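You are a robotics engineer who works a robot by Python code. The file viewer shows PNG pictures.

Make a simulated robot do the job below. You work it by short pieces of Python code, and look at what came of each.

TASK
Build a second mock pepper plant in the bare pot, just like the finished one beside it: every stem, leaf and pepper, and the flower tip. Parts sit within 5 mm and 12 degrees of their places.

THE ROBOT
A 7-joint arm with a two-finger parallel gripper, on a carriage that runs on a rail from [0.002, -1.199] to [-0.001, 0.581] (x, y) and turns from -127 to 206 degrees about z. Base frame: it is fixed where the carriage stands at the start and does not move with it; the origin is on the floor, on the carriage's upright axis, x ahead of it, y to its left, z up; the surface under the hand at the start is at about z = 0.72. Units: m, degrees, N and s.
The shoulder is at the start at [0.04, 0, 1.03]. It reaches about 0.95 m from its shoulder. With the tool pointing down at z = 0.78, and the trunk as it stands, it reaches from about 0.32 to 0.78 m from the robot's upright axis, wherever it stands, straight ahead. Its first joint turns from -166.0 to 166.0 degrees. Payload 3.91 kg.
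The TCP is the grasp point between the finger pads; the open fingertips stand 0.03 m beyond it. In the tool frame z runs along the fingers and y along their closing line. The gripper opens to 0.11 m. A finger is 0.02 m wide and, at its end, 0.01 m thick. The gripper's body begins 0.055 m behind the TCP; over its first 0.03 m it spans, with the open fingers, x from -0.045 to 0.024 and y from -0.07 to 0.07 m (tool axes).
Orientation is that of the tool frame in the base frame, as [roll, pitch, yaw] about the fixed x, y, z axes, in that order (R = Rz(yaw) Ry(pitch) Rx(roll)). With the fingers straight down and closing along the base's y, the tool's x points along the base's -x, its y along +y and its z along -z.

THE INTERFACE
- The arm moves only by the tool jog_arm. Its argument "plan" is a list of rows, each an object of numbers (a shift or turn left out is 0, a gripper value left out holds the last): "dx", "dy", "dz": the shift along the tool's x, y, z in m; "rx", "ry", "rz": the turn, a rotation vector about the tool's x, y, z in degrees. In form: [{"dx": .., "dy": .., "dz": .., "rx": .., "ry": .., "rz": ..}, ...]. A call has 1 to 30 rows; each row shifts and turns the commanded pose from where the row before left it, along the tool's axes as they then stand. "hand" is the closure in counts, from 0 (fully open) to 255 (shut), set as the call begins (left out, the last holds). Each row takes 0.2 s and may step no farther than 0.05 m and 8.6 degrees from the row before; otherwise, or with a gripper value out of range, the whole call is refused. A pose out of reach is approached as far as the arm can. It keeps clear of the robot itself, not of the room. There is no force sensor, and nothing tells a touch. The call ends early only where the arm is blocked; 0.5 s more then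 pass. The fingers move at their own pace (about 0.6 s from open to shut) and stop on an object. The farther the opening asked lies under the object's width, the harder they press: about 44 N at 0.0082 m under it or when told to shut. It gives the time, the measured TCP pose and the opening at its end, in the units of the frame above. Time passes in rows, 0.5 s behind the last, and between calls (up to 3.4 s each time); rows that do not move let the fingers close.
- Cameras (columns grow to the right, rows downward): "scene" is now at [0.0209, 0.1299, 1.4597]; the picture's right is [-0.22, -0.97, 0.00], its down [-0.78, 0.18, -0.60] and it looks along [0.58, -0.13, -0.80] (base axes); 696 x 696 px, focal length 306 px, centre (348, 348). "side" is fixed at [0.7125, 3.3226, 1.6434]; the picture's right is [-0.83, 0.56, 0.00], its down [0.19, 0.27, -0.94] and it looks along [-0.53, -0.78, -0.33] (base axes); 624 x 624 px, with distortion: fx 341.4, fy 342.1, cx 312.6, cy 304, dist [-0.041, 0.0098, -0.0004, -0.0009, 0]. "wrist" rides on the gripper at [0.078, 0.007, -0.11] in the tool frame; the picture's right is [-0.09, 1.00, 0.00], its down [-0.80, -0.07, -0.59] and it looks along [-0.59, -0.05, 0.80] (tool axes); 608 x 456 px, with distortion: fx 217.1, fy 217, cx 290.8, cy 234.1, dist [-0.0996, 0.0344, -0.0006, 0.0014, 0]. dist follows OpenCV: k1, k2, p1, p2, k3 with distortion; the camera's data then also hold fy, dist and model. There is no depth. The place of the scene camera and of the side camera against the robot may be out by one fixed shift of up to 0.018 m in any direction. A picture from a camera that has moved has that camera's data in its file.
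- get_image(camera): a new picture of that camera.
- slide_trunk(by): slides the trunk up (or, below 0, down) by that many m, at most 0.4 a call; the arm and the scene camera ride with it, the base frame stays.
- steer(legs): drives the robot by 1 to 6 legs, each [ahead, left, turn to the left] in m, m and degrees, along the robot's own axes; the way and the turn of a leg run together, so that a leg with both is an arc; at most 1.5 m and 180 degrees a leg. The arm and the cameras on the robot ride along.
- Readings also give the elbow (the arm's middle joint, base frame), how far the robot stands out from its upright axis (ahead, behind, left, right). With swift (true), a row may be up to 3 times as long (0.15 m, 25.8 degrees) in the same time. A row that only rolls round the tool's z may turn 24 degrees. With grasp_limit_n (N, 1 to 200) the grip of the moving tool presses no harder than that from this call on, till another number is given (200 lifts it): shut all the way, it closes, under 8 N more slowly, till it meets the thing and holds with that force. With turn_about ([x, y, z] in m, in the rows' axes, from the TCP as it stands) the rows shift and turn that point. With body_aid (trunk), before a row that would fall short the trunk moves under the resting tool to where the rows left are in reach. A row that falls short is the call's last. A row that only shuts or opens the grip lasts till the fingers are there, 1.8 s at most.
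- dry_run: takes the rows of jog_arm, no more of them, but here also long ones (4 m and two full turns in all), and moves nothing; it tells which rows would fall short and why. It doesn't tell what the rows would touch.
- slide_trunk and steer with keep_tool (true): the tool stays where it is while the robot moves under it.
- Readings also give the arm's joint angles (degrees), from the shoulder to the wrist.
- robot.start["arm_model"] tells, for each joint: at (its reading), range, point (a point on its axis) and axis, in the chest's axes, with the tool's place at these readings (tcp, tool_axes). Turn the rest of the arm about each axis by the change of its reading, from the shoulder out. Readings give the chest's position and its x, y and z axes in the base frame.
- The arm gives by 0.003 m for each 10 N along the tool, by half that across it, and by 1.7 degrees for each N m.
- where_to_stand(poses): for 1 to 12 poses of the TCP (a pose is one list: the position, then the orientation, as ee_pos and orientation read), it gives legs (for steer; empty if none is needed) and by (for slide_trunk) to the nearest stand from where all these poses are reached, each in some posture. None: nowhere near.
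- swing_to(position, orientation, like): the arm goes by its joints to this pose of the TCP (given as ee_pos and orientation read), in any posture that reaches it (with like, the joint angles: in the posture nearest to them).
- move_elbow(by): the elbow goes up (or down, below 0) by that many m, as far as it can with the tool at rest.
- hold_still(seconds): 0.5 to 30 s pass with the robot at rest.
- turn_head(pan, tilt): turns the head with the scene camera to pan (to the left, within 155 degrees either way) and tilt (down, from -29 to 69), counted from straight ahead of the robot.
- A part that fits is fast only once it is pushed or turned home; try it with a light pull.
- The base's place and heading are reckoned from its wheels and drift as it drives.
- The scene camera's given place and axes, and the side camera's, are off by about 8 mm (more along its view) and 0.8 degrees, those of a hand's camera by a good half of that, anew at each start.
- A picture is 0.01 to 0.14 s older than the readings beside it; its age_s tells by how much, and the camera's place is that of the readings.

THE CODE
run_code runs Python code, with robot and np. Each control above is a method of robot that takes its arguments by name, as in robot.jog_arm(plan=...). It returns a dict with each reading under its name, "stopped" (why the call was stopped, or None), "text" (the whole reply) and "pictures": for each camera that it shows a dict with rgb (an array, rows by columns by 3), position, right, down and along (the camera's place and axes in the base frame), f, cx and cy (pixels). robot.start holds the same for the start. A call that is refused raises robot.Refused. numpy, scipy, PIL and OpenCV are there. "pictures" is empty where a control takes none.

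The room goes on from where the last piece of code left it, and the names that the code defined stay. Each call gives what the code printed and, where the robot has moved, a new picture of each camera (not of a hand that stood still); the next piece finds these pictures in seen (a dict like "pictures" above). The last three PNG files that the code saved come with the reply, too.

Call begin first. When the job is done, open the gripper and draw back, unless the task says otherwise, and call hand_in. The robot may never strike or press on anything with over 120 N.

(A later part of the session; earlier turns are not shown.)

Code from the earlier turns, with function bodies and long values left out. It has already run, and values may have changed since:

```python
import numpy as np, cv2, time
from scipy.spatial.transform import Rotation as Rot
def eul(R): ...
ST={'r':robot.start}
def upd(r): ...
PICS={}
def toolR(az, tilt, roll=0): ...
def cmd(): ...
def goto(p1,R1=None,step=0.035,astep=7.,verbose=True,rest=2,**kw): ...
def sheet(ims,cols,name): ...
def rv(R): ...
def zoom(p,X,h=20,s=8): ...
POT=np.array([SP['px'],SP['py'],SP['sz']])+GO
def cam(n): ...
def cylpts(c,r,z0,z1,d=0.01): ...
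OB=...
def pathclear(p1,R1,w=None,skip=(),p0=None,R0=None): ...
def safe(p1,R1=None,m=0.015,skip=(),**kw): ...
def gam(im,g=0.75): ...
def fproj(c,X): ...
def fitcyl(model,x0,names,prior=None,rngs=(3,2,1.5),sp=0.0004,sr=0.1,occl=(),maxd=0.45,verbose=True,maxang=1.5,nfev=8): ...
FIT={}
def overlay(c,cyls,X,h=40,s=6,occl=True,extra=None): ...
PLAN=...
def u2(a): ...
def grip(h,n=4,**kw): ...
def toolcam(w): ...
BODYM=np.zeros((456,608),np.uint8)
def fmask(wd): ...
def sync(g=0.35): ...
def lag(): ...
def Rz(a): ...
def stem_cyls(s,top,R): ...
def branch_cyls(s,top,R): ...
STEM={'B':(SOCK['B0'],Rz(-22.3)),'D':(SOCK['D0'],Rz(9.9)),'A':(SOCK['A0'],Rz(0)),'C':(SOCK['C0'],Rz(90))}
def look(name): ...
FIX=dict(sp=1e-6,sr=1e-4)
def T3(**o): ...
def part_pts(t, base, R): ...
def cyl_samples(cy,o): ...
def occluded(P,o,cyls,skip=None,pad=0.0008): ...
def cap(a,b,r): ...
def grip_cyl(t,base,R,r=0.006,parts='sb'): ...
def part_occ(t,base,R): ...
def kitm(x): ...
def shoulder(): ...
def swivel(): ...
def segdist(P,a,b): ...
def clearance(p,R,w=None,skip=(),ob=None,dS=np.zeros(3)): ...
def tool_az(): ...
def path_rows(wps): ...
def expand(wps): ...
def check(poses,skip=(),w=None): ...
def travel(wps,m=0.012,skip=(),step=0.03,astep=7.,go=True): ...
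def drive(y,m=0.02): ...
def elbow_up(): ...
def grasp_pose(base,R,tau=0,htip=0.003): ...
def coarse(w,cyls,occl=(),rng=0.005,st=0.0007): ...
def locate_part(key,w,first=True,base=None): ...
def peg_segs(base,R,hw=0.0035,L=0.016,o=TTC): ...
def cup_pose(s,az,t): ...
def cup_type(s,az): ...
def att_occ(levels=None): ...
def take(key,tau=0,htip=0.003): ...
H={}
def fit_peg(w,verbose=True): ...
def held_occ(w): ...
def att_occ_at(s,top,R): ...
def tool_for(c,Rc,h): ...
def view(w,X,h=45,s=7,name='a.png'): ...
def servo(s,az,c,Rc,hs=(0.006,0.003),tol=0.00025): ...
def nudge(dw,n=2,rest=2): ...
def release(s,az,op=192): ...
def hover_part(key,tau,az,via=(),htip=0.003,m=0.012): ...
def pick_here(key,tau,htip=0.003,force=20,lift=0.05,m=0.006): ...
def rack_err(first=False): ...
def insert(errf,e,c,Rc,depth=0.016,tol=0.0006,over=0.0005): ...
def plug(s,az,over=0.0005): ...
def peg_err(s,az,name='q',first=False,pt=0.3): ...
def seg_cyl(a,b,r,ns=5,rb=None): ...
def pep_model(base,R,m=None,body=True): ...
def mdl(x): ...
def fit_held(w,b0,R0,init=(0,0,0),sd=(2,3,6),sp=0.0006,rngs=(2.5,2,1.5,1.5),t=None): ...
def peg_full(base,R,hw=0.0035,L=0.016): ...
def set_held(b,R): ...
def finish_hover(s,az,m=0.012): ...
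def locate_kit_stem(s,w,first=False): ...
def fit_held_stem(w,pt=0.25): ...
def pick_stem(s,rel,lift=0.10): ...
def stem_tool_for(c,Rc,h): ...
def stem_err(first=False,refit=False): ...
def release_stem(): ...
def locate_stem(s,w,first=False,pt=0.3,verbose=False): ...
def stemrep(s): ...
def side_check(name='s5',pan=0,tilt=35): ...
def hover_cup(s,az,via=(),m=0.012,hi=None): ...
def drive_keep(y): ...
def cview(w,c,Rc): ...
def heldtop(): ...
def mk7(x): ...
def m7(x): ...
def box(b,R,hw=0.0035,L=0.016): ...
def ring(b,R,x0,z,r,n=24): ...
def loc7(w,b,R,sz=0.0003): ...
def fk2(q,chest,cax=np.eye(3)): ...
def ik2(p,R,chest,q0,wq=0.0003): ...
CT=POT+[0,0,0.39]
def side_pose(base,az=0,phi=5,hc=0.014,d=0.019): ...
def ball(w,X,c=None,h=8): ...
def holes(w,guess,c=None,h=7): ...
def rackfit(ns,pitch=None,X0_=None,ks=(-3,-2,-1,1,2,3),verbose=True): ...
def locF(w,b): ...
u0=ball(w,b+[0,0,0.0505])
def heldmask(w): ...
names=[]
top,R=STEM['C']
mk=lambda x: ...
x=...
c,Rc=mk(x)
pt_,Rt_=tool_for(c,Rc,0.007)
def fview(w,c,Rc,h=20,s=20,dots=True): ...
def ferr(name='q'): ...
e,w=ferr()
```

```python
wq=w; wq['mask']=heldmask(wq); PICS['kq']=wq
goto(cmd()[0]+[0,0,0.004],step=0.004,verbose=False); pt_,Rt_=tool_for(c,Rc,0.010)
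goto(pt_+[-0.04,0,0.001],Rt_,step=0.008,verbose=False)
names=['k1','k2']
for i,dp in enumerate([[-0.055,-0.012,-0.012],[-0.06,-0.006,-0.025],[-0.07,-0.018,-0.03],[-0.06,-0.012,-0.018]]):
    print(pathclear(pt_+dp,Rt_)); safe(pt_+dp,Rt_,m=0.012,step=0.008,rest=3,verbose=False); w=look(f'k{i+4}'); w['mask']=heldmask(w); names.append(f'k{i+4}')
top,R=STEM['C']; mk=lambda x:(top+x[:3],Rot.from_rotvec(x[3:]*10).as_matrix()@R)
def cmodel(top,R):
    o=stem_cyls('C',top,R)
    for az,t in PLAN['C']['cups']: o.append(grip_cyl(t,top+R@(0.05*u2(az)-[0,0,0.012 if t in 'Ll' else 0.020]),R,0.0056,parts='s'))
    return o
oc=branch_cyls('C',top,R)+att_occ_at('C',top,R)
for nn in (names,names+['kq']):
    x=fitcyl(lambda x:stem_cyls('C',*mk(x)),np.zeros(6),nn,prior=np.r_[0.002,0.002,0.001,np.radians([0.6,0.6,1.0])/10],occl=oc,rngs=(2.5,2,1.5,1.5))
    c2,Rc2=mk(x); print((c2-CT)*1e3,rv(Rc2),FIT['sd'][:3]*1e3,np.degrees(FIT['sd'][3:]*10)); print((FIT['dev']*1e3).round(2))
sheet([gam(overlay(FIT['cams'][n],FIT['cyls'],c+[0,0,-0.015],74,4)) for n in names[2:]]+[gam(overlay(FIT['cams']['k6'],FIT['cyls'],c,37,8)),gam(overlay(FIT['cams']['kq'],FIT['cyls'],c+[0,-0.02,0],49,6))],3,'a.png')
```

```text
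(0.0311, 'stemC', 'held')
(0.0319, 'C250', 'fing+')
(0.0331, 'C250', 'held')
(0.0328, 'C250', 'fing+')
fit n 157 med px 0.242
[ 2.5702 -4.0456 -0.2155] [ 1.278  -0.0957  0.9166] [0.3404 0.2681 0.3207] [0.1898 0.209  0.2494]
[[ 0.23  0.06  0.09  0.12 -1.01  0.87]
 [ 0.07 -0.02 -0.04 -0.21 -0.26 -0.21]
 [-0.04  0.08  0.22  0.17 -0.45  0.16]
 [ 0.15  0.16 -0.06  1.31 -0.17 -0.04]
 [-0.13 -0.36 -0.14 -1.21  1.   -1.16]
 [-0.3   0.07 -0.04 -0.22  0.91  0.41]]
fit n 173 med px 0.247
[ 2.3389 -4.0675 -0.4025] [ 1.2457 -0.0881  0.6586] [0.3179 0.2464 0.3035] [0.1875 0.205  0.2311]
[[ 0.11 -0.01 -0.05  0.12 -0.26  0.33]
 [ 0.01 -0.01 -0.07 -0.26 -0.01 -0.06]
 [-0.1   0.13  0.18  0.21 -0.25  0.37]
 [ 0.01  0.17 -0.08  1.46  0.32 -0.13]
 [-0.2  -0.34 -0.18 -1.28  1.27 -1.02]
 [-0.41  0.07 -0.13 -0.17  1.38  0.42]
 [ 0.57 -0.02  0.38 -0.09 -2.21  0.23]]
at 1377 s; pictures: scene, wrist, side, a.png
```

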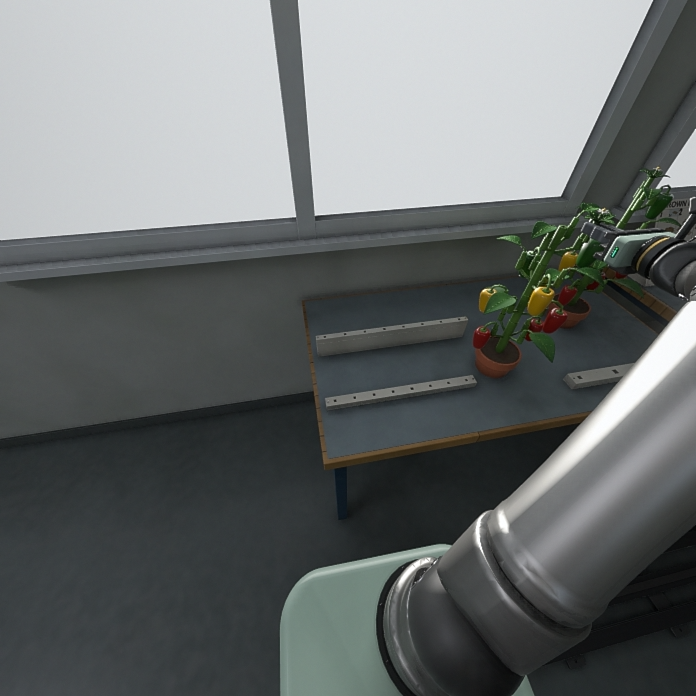

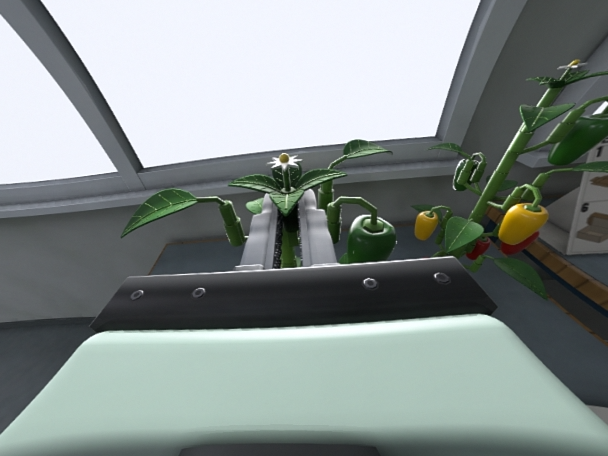

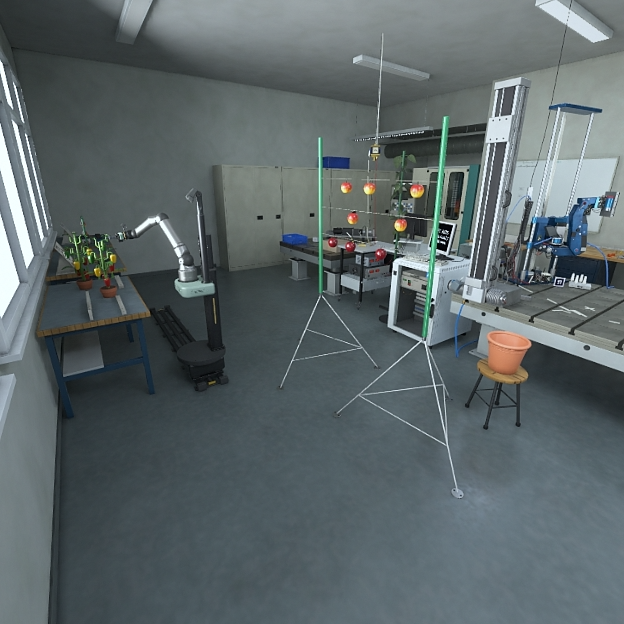

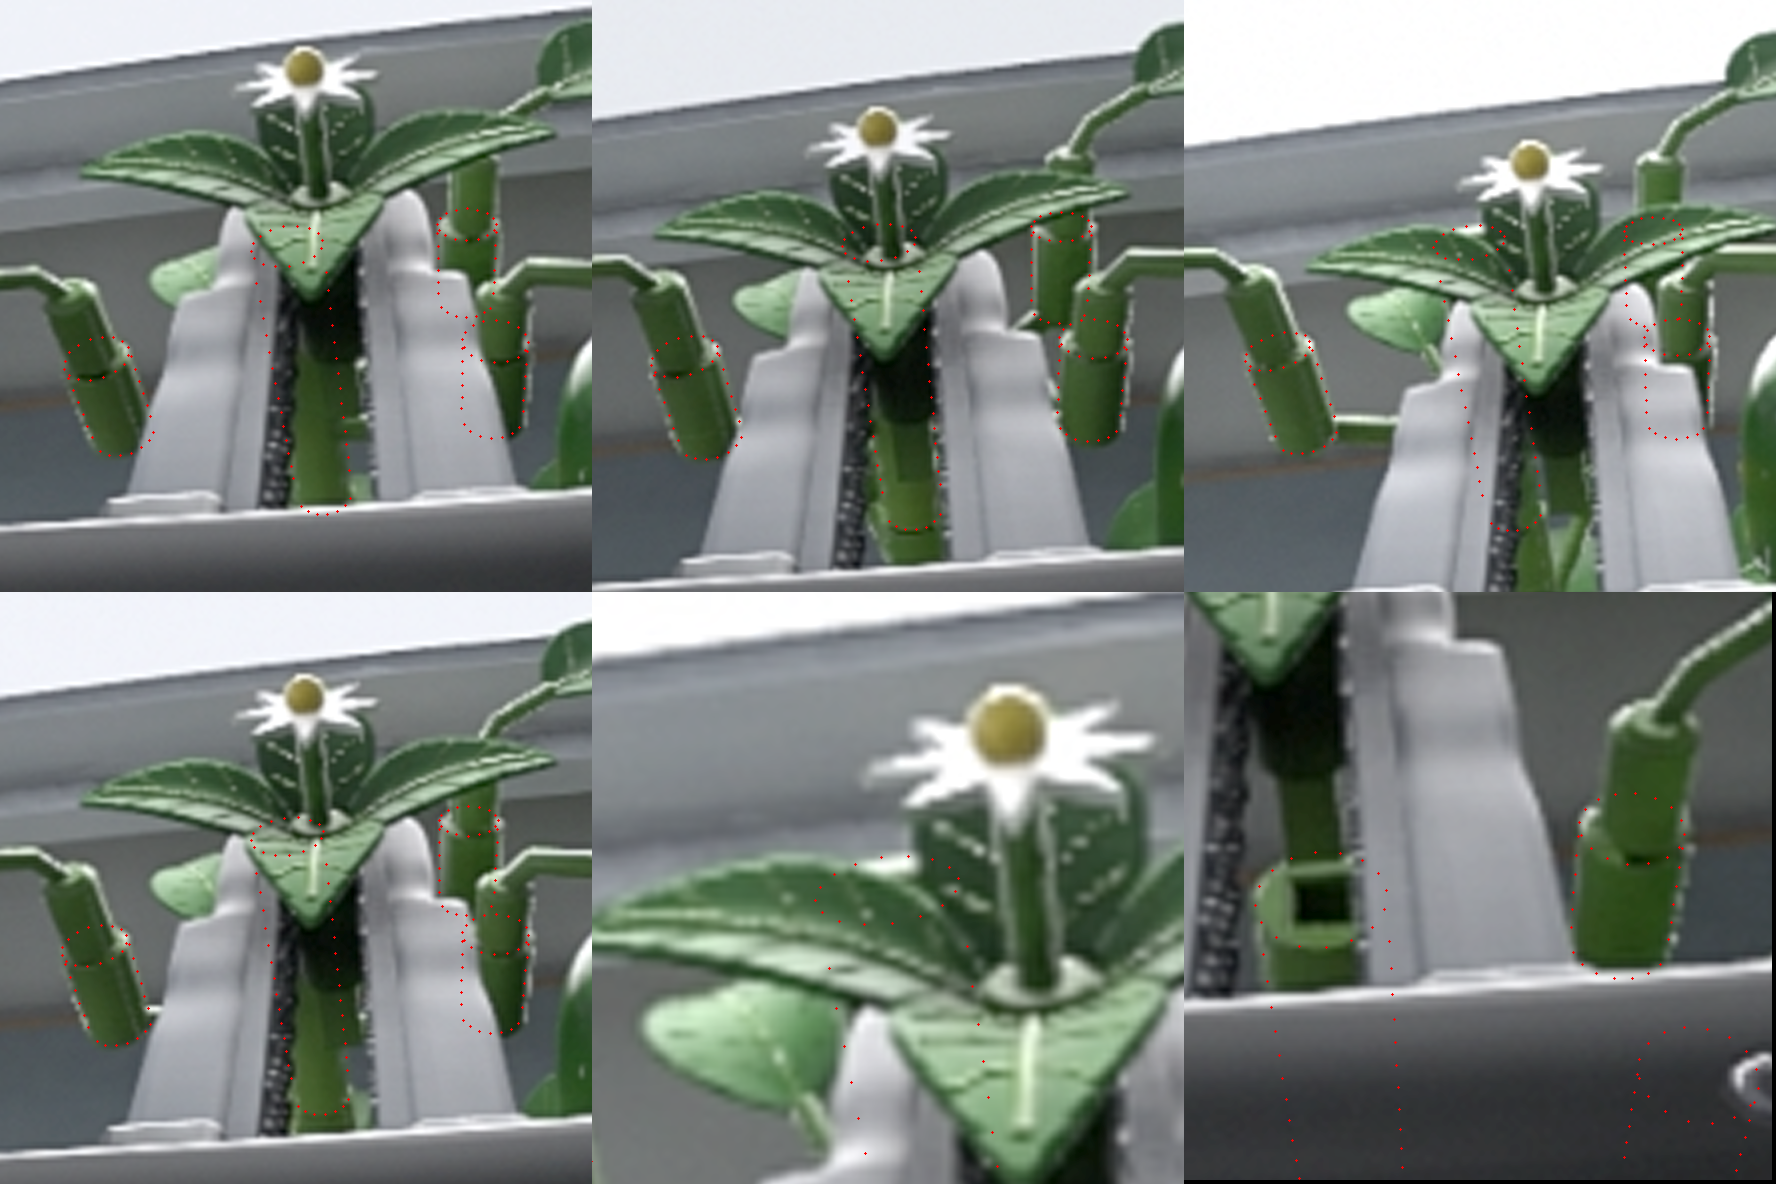

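```python
c=CT+[0.0015,-0.0041,-0.0006]; Rc=Rot.from_rotvec(np.radians([1.26,-0.1,0.6])).as_matrix(); STEM['C']=(c,Rc)
pt_,Rt_=tool_for(c,Rc,0.010)
safe(pt_+[-0.055,0,0.002],Rt_,m=0.012,step=0.008,verbose=False); goto(pt_,Rt_,step=0.007,verbose=False); pt_,Rt_=tool_for(c,Rc,0.006); goto(pt_,Rt_,step=0.002,verbose=False,rest=3)
def rimfit(w):
    c,Rc=STEM['C']; w['mask']=BODYM if False else np.zeros_like(fmask(w['w'])); 
    def model(x):
        cc=c+Rc@[x[0],x[1],0]; A=np.radians([105,125,150,170,190,210]); P=[cc+Rc@[0.0085*np.cos(a),0.0085*np.sin(a),0] for a in A]; o=[]
        for a in A:
            p0=cc+Rc@[0.0085*np.cos(a),0.0085*np.sin(a),0]; tv=Rc@[-np.sin(a),np.cos(a),0]; o.append(dict(kind='seg',a=p0-tv*0.0005,b=p0+tv*0.0005,n=2))
        o.append(dict(kind='seg',a=cc+Rc@[-0.0025,0.0039,0],b=cc+Rc@[0.001,0.0039,0],n=4))
        return o
    x=fitcyl(model,np.zeros(2),[w],prior=[0.002,0.002],rngs=(2,1.5,1.2),verbose=False,**FIX); print(' rim',(x*1e3).round(2),[len(m[1]) for m in FIT['MM'][0]]); return c+Rc@[x[0],x[1],0]
ims=[]
e,w=ferr(); c1=rimfit(w); ims.append(fview(w,c1,Rc,16,18))
nudge(Rc@[-e[0],-e[1],0.002-e[2]]); e,w=ferr(); c1=rimfit(w); ims+= [fview(w,c1,Rc,16,18),fview(w,c1,Rc,16,18,False)]
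print('kq',(rimfit(dict(PICS['kq']))-c)*1e3)
sheet(ims,3,'a.png')
```

```text
e [-1.37 -0.3   5.7 ] [ 0.1  0.1 -0.1] ball [1.28 0.09]
 rim [ 0.47 -0.31] [1, 2, 2, 2, 2, 4]
 e [ 0.81 -0.2   1.48] [ 0.2  0.2 -0.1] ball [1.24 0.07]
 rim [-0.73 -0.11] [1, 2, 2, 2, 2, 1, 4]
 rim [-0.74 -0.46] [1, 1, 2, 2, 2, 2, 4]
kq [-0.7335 -0.4706 -0.0116]
at 1382 s; pictures: scene, wrist, side, a.png
```

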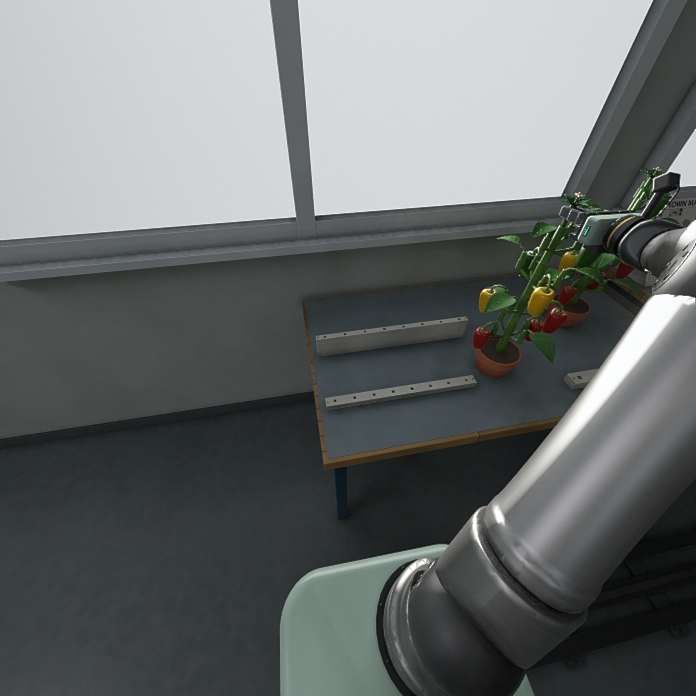

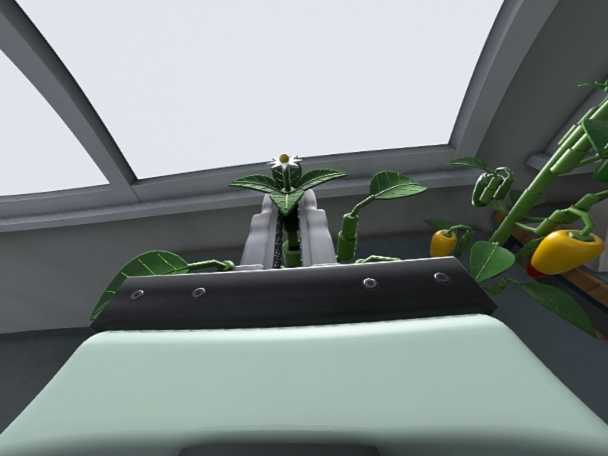

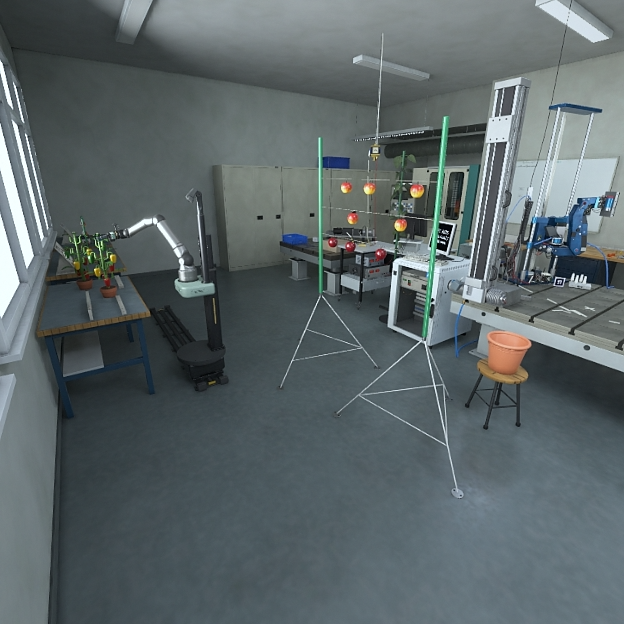

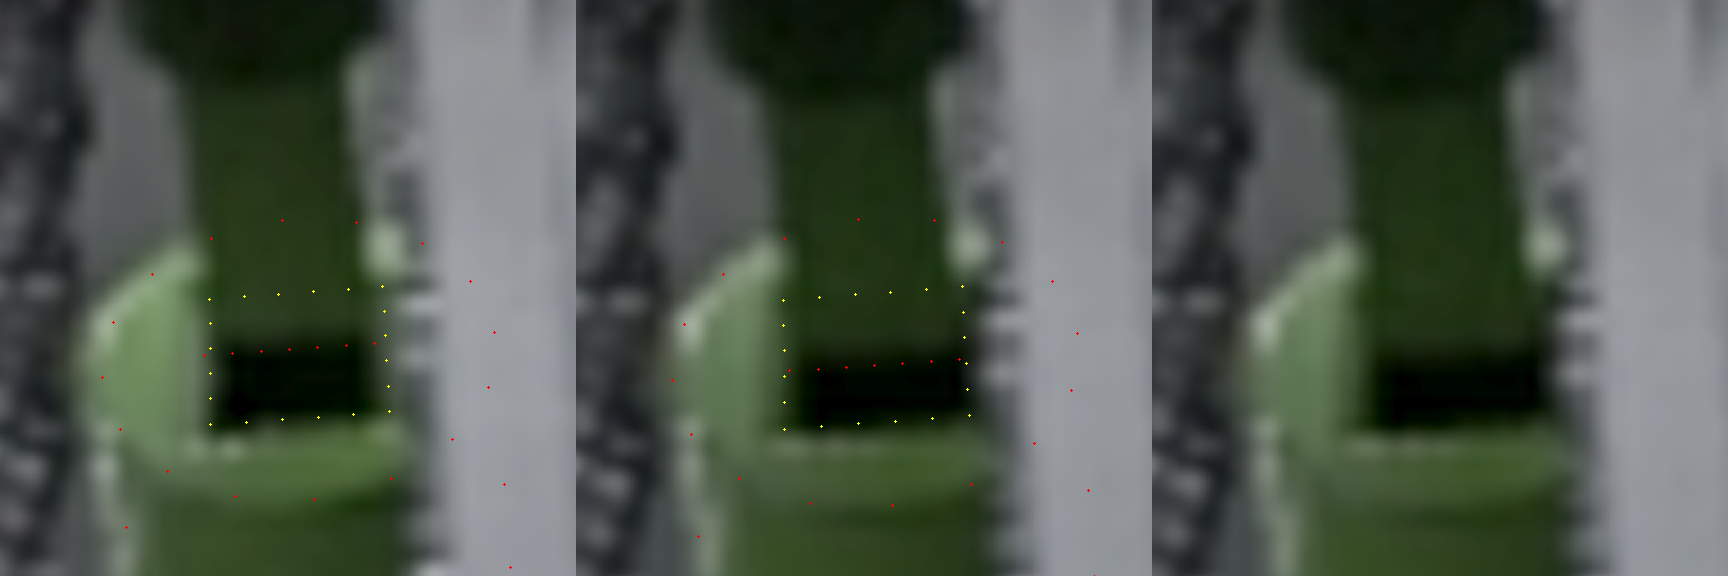

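```python
def ferr2():
    w=look('q'); c1=rimfit(w); c,Rc=STEM['C']; c=c+(c1-c)*0.7; STEM['C']=(c,Rc); p,R=w['pose']; e=Rc.T@(p+R@(H['base']-H['R'][:,2]*0.016)-c1)
    print(' e',(e*1e3).round(2),'ball',(ball(w,H['base']+H['R'][:,2]*0.0505,toolcam(w))-u0).round(2)); return e,w,c1
ims=[]
e,w,c1=ferr2()
for i in range(5):
    if abs(e[0])<0.0006 and abs(e[1])<0.0005: break
    nudge(Rc@[-0.8*e[0],-0.8*e[1],0.0018-e[2]]); e,w,c1=ferr2()
ims.append(fview(w,c1,Rc,16,18))
assert abs(e[0])<0.0008 and abs(e[1])<0.0007
nudge(Rc@[-0.5*e[0],-0.5*e[1],-0.0018-e[2]]); e,w,c1=ferr2(); ims+=[fview(w,c1,Rc,16,18),fview(w,c1,Rc,16,18,False)]
sheet(ims,3,'a.png')
```

```text
rim [-0.58 -0.17] [1, 2, 2, 2, 2, 1, 4]
 e [ 1.66 -0.09  1.3 ] ball [1.25 0.1 ]
 rim [0.04 0.47] [2, 2, 2, 2, 2, 1, 4]
 e [ 0.21 -0.15  1.87] ball [1.09 0.1 ]
 rim [ 0.76 -0.01] [2, 1, 2, 2, 2, 2, 4]
 e [-1.42 -0.32 -1.63] ball [1.23 0.11]
at 1384 s; pictures: scene, wrist, side, a.png
```

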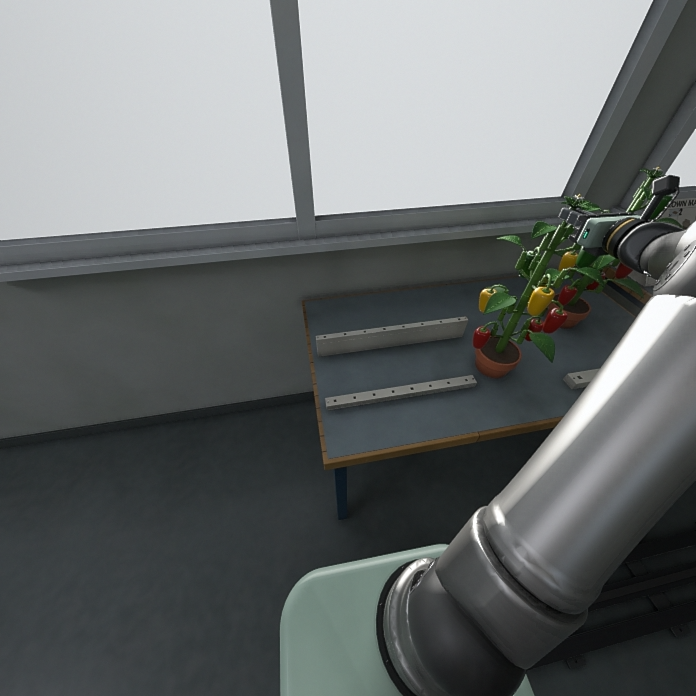

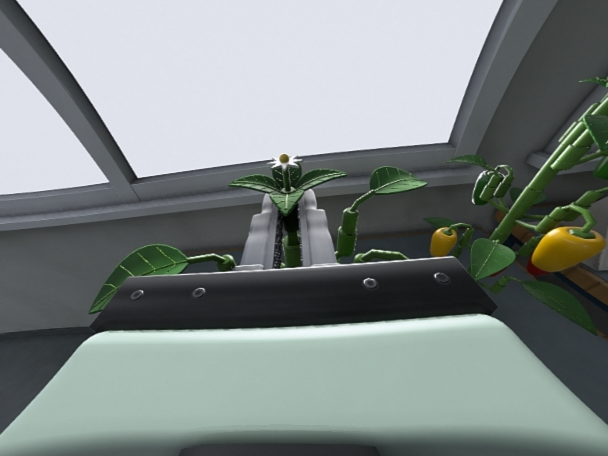

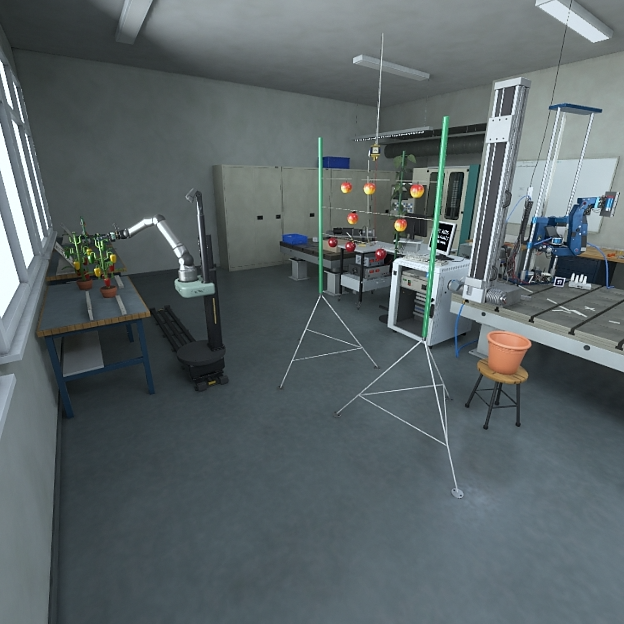

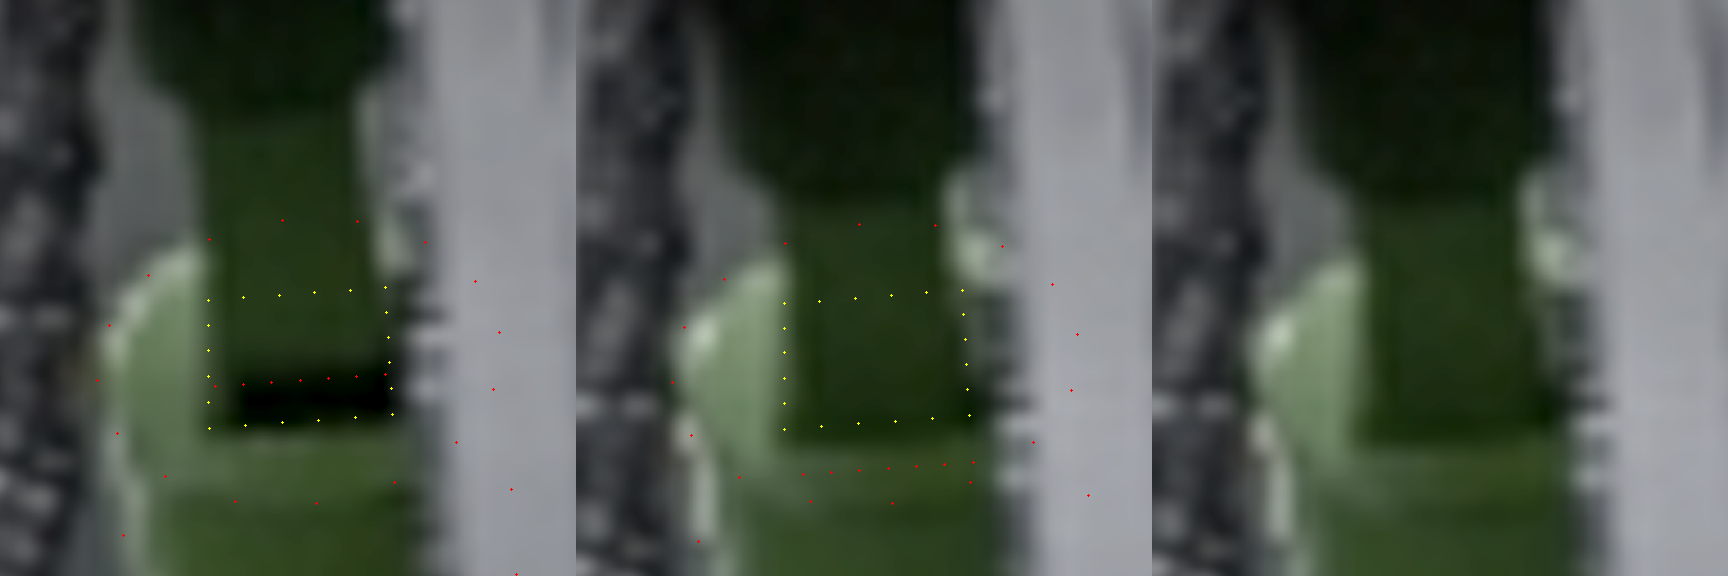

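```python
STEM['C']=(CT+[0.0006,-0.0040,-0.0006],Rc); c,Rc=STEM['C']; ims=[]
e,w=ferr(); z=e[2]
for g in (-0.0045,-0.008,-0.0115,-0.0145,-0.0168):
    nudge(Rc@[-0.3*e[0],-0.3*e[1],g-z]); z=g; e,w=ferr(); ims.append(fview(w,c,Rc,18,10,False))
    bs=ball(w,H['base']+H['R'][:,2]*0.0505,toolcam(w))-u0-[1.23,0.1]
    if (e[2]-z>0.0016 and z>-0.015) or np.abs(bs).max()>1.2:
        print('resistance',e[2]-z,bs); break
sheet(ims,5,'a.png')
```

```text
e [-0.39 -0.36 -1.57] [ 0.1  0.2 -0.2] ball [1.23 0.09]
 e [-0.21 -0.18 -4.61] [ 0.2  0.2 -0.1] ball [1.21 0.08]
 e [-0.16 -0.27 -7.41] [ 0.2  0.2 -0.2] ball [1.1  0.09]
 e [ -0.07   0.21 -11.39] [ 0.2  0.3 -0.2] ball [1.07 0.1 ]
 e [  0.1    0.67 -14.04] [ 0.2  0.2 -0.1] ball [1.05 0.04]
 e [  0.03   0.   -15.13] [ 0.1  0.1 -0.1] ball [1.14 0.04]
at 1389 s; pictures: scene, wrist, side, a.png
```

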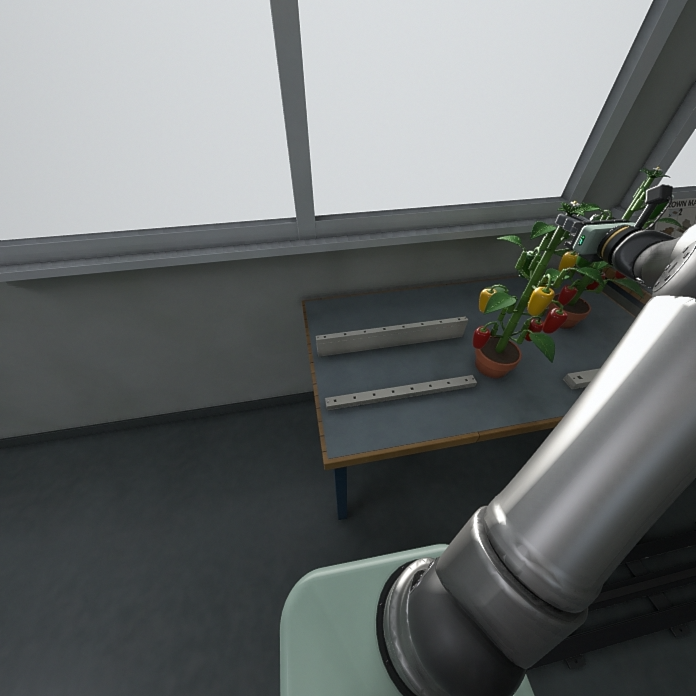

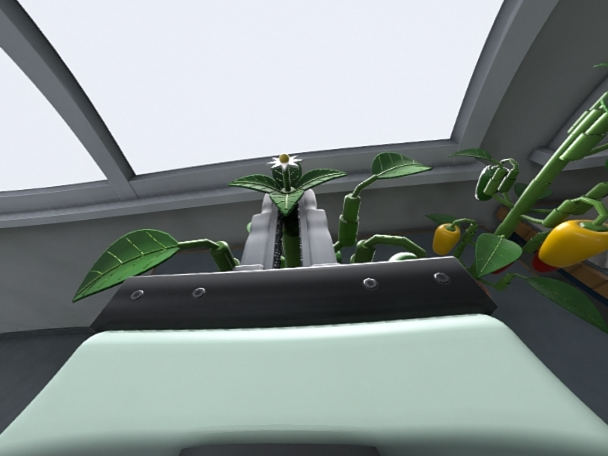

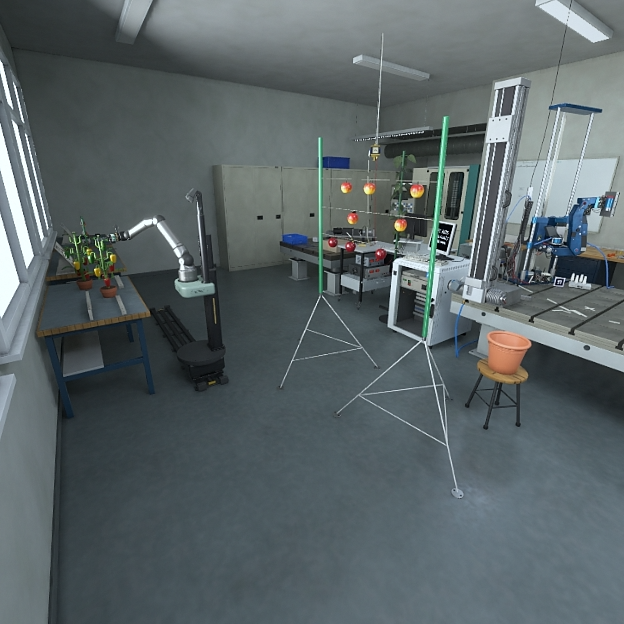

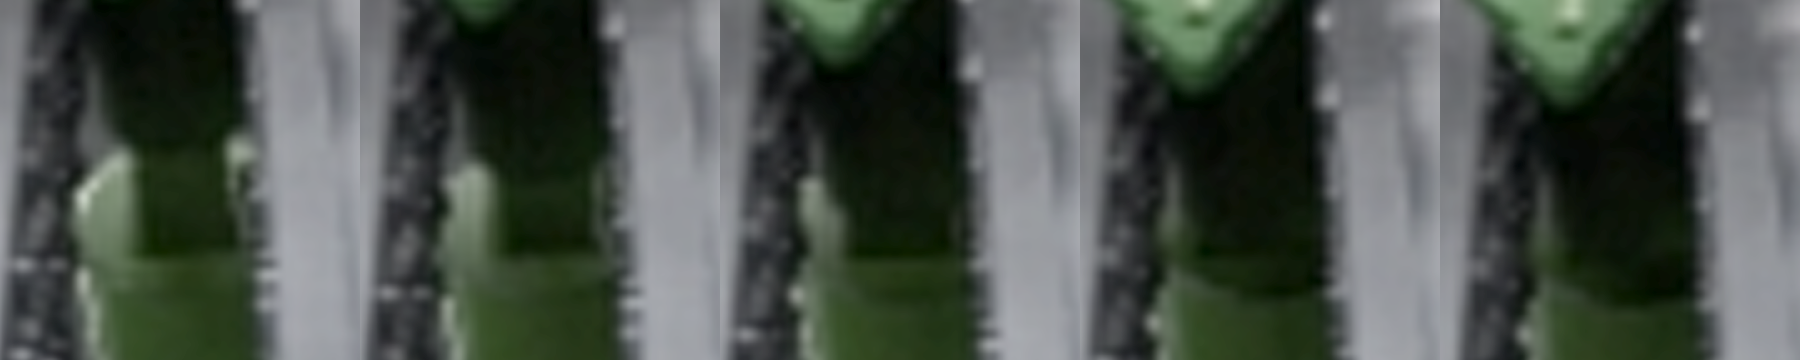

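```python
nudge([0,0,-0.0018]); e,w=ferr(); nudge([0,0,0.0008]); e,w=ferr()
p,R=w['pose']; print('base vs nominal',(p+R@H['base']-CT)*1e3)
Rt0=Rz(0.4)@H['R'].T; pt0=CT+[0.0,0.0005,0.0003]-Rt0@H['base']
goto(pt0,Rt0,step=0.0012,astep=0.4,verbose=False,rest=3); w=look('q'); p,R=w['pose']; print('base vs nominal',(p+R@H['base']-CT)*1e3,rv(R@H['R']),ball(w,H['base']+H['R'][:,2]*0.0505,toolcam(w))-u0)
nudge([0,0,-0.0015]); w=look('q'); p,R=w['pose']; print('base vs nominal',(p+R@H['base']-CT)*1e3)
wh=w; hbF,hRF=H['base'].copy(),H['R'].copy()
print(grip(186,6)); w=look('r1'); print('ball after release',ball(w,hbF+hRF[:,2]*0.0505,toolcam(w),h=12)-u0)
H.clear(); ST['held']=None
sheet([gam(zoom(toolcam(k),hbF+hRF[:,2]*0.015,75,5)) for k in (wh,w)],2,'a.png')
```

```text
e [  0.09  -0.17 -14.34] [ 0.  -0.3 -0.1] ball [1.09 0.11]
 e [  0.33   0.1  -14.27] [ 0.1 -0.2 -0.1] ball [1.03 0.12]
base vs nominal [ 0.8704 -3.9624  1.1358]
base vs nominal [0.185  0.8214 0.5884] [-0.0847 -0.0002  0.4511] [ 1.1691 -0.0114]
base vs nominal [0.421  0.988  0.1024]
0.0298
ball after release [12.2758 -8.0381]
at 1395 s; pictures: scene, wrist, side, a.png
```

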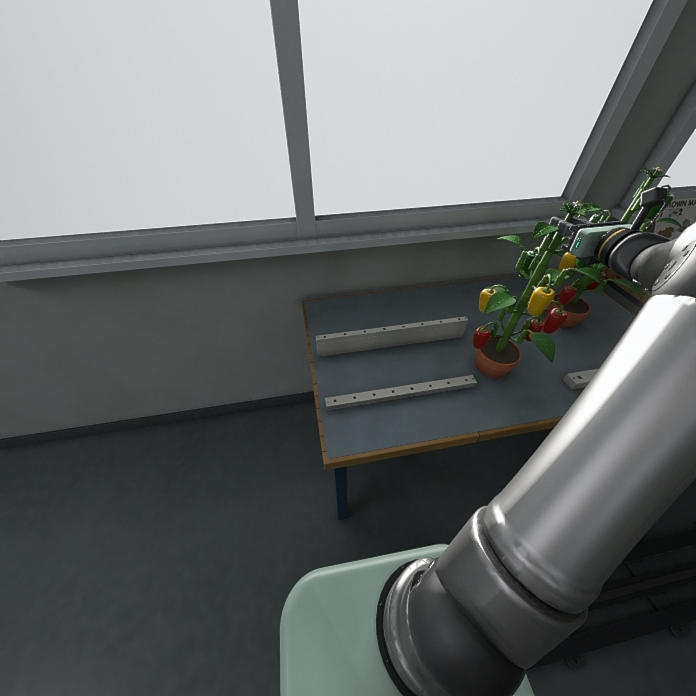

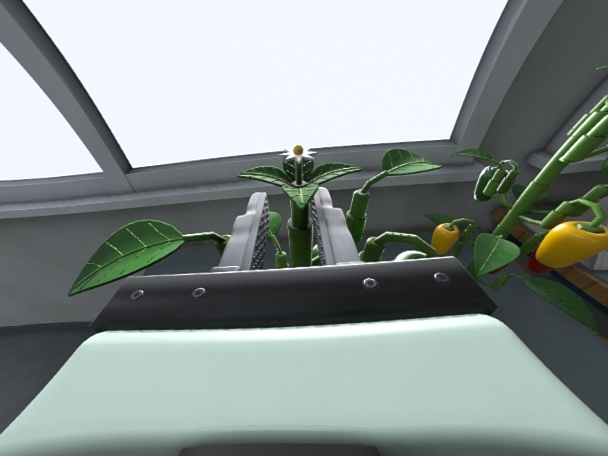

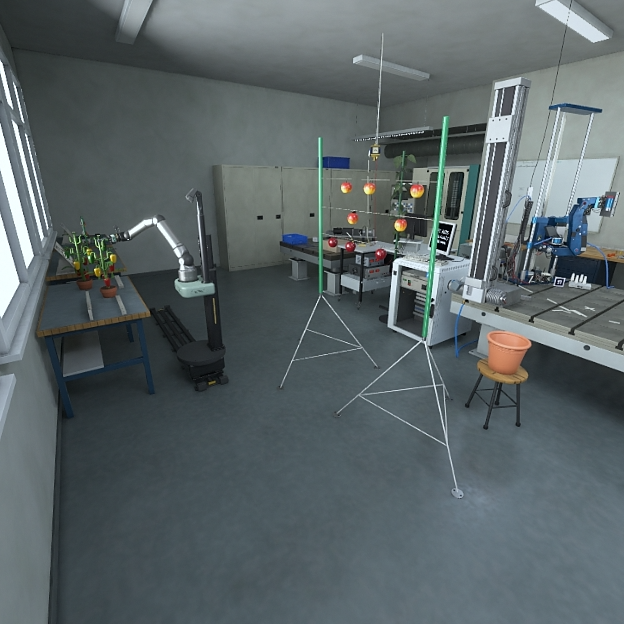

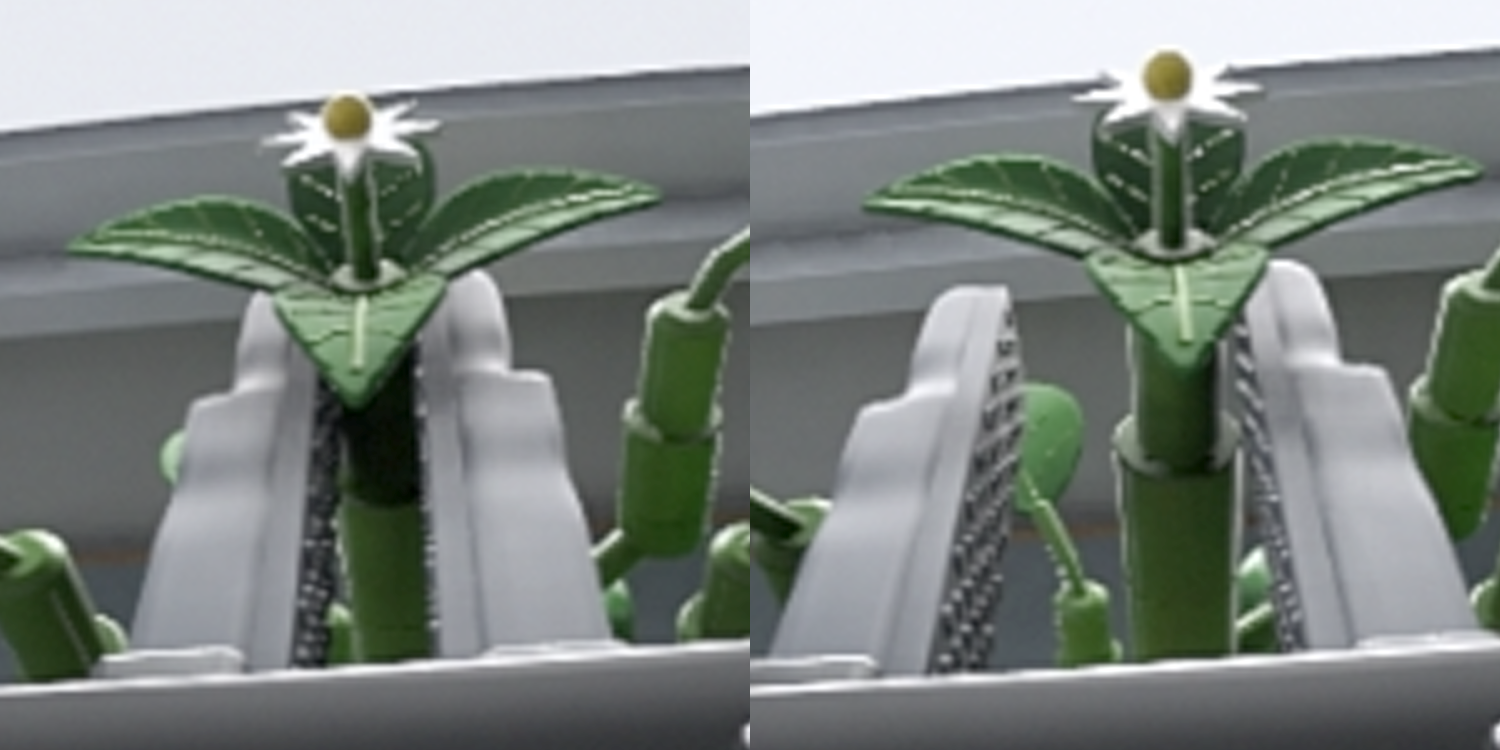

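```python
print(lag(),cmd()[0]-pt0)
nudge([0,0,0.003]); w0=look('r1'); ub=ball(w0,hbF+hRF[:,2]*0.0535+[0,0.006,0],toolcam(w0),h=12)
print(grip(150,5)); w=look('r2'); print(ball(w,hbF+hRF[:,2]*0.0535+[0,0.006,0],toolcam(w),h=12)-ub)
goto(cmd()[0]+[-0.06,0,0.003],step=0.006,verbose=False,rest=3)
OB['flower']=part_pts('flower',CT+[0.001,-0.005,0],np.eye(3))
print(grip(0,5)); w=look('r3')
STEM['C']=(CT+[0.001,-0.005,0],Rot.from_rotvec(np.radians([1.4,0,0.6])).as_matrix())
sheet([gam(overlay(cam(w),stem_cyls('C',*STEM['C']),CT+[0,0,-0.005],100,6))],1,'a.png')
```

```text
(array([-0.1,  0.1,  0.3]), array([-0.01, -0.02, -0.  ])) [ 0.     -0.     -0.0039]
0.046
[-7.5934  0.9944]
0.1097
at 1401 s; pictures: scene, wrist, side, a.png
```

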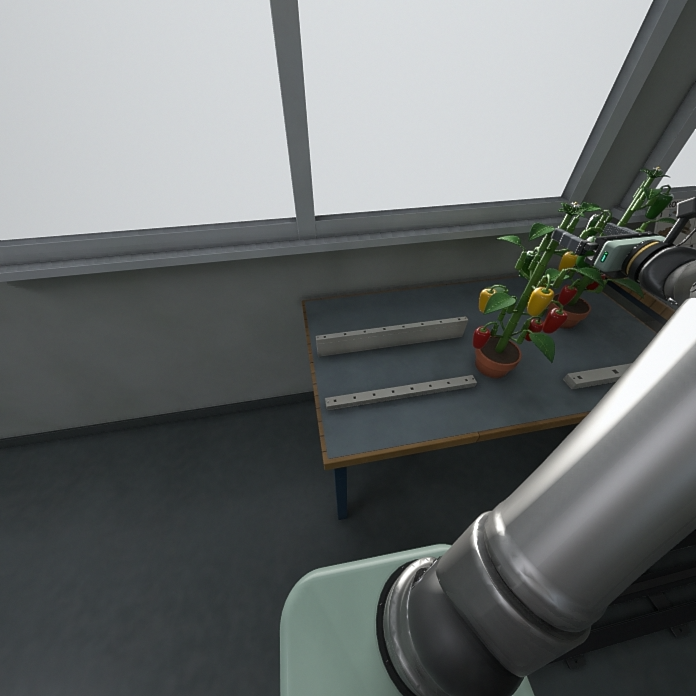

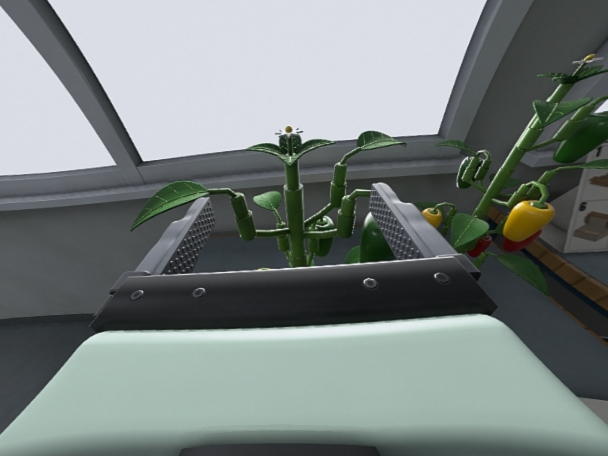

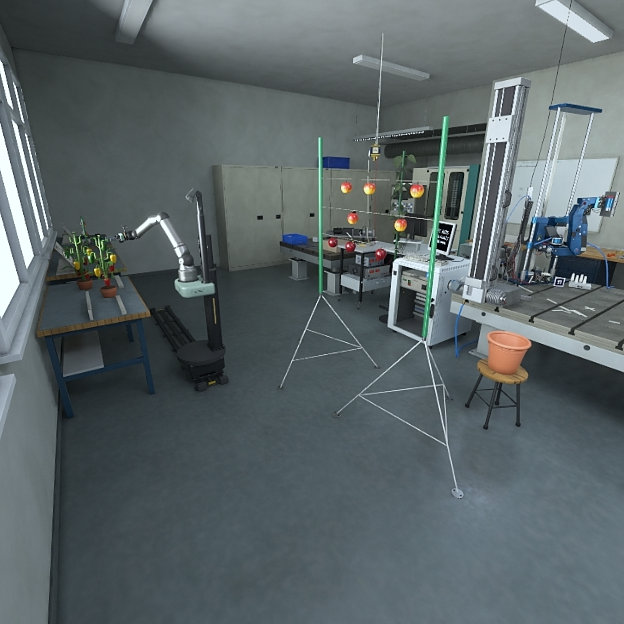

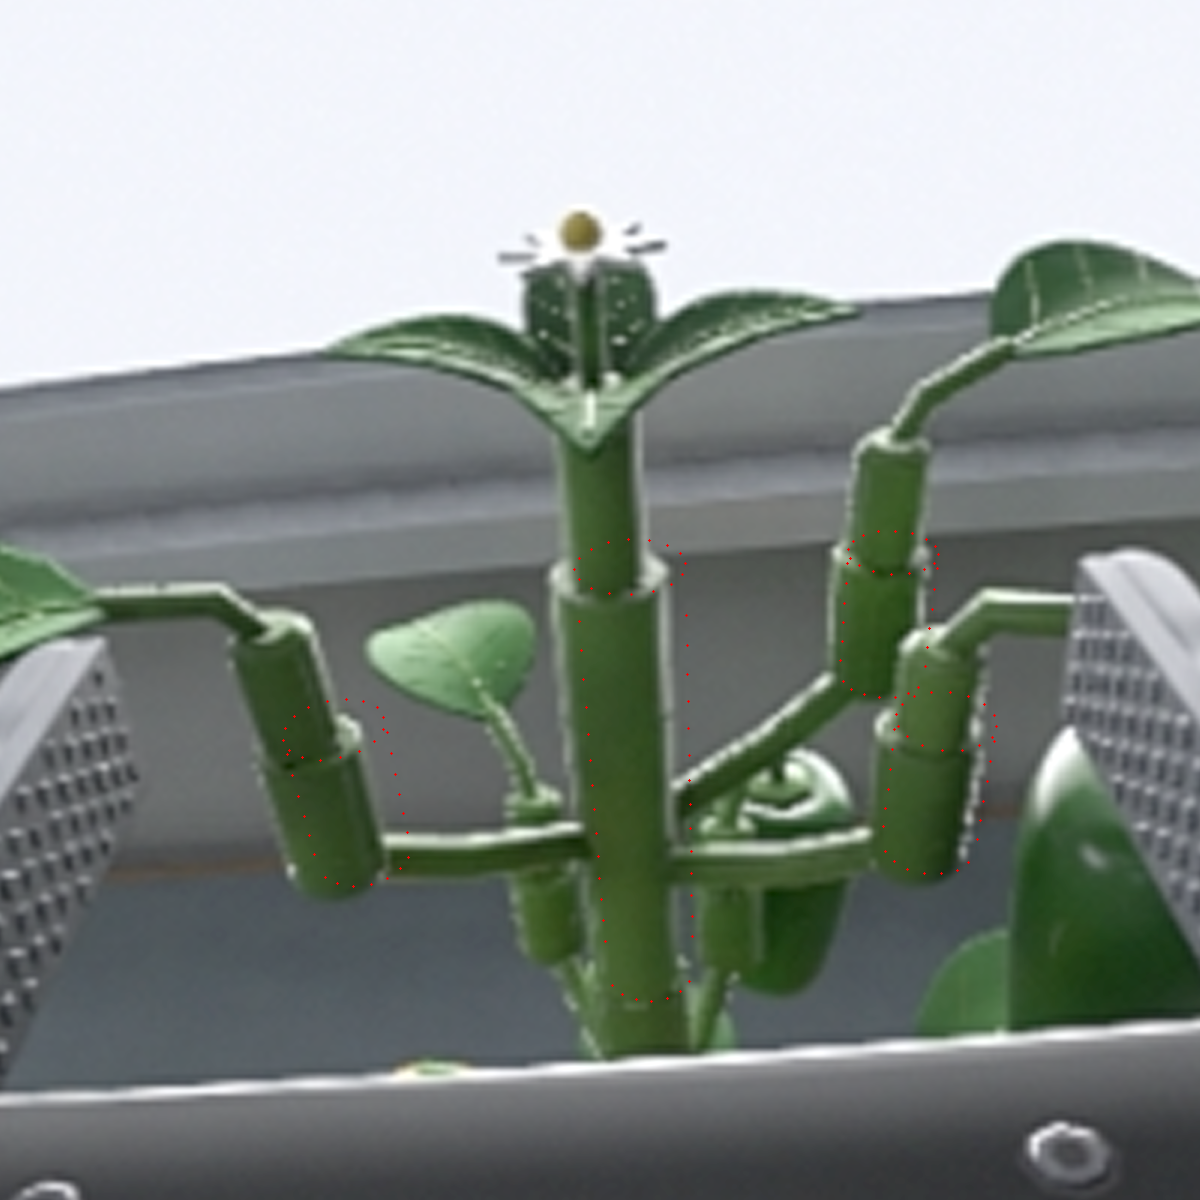

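```python
for i in range(10):
    w=look('r3'); print(round(ST['r']['clock'],1),ball(w,CT+[0,-0.002,0.0505],h=10).round(2)); upd(robot.hold_still(seconds=0.5 if i<6 else 3))
w=look('r3'); print(ball(w,CT+[0,-0.002,0.0505],h=10).round(2),fproj(cam(w),np.atleast_2d(CT+[0,0,0.0505])))
```

```text
1401.3 [287.87 128.73]
1401.8 [288.01 128.77]
1402.3 [288.11 128.79]
1402.8 [288.12 128.83]
1403.3 [288.15 128.76]
1403.9 [288.12 128.77]
1404.4 [288.27 128.89]
1407.4 [288.29 128.9 ]
1410.4 [288.41 128.94]
1413.4 [288.47 128.98]
[288.68 128.97] [[285.0252 128.2698]]
at 1416 s; pictures: scene, wrist, side
```

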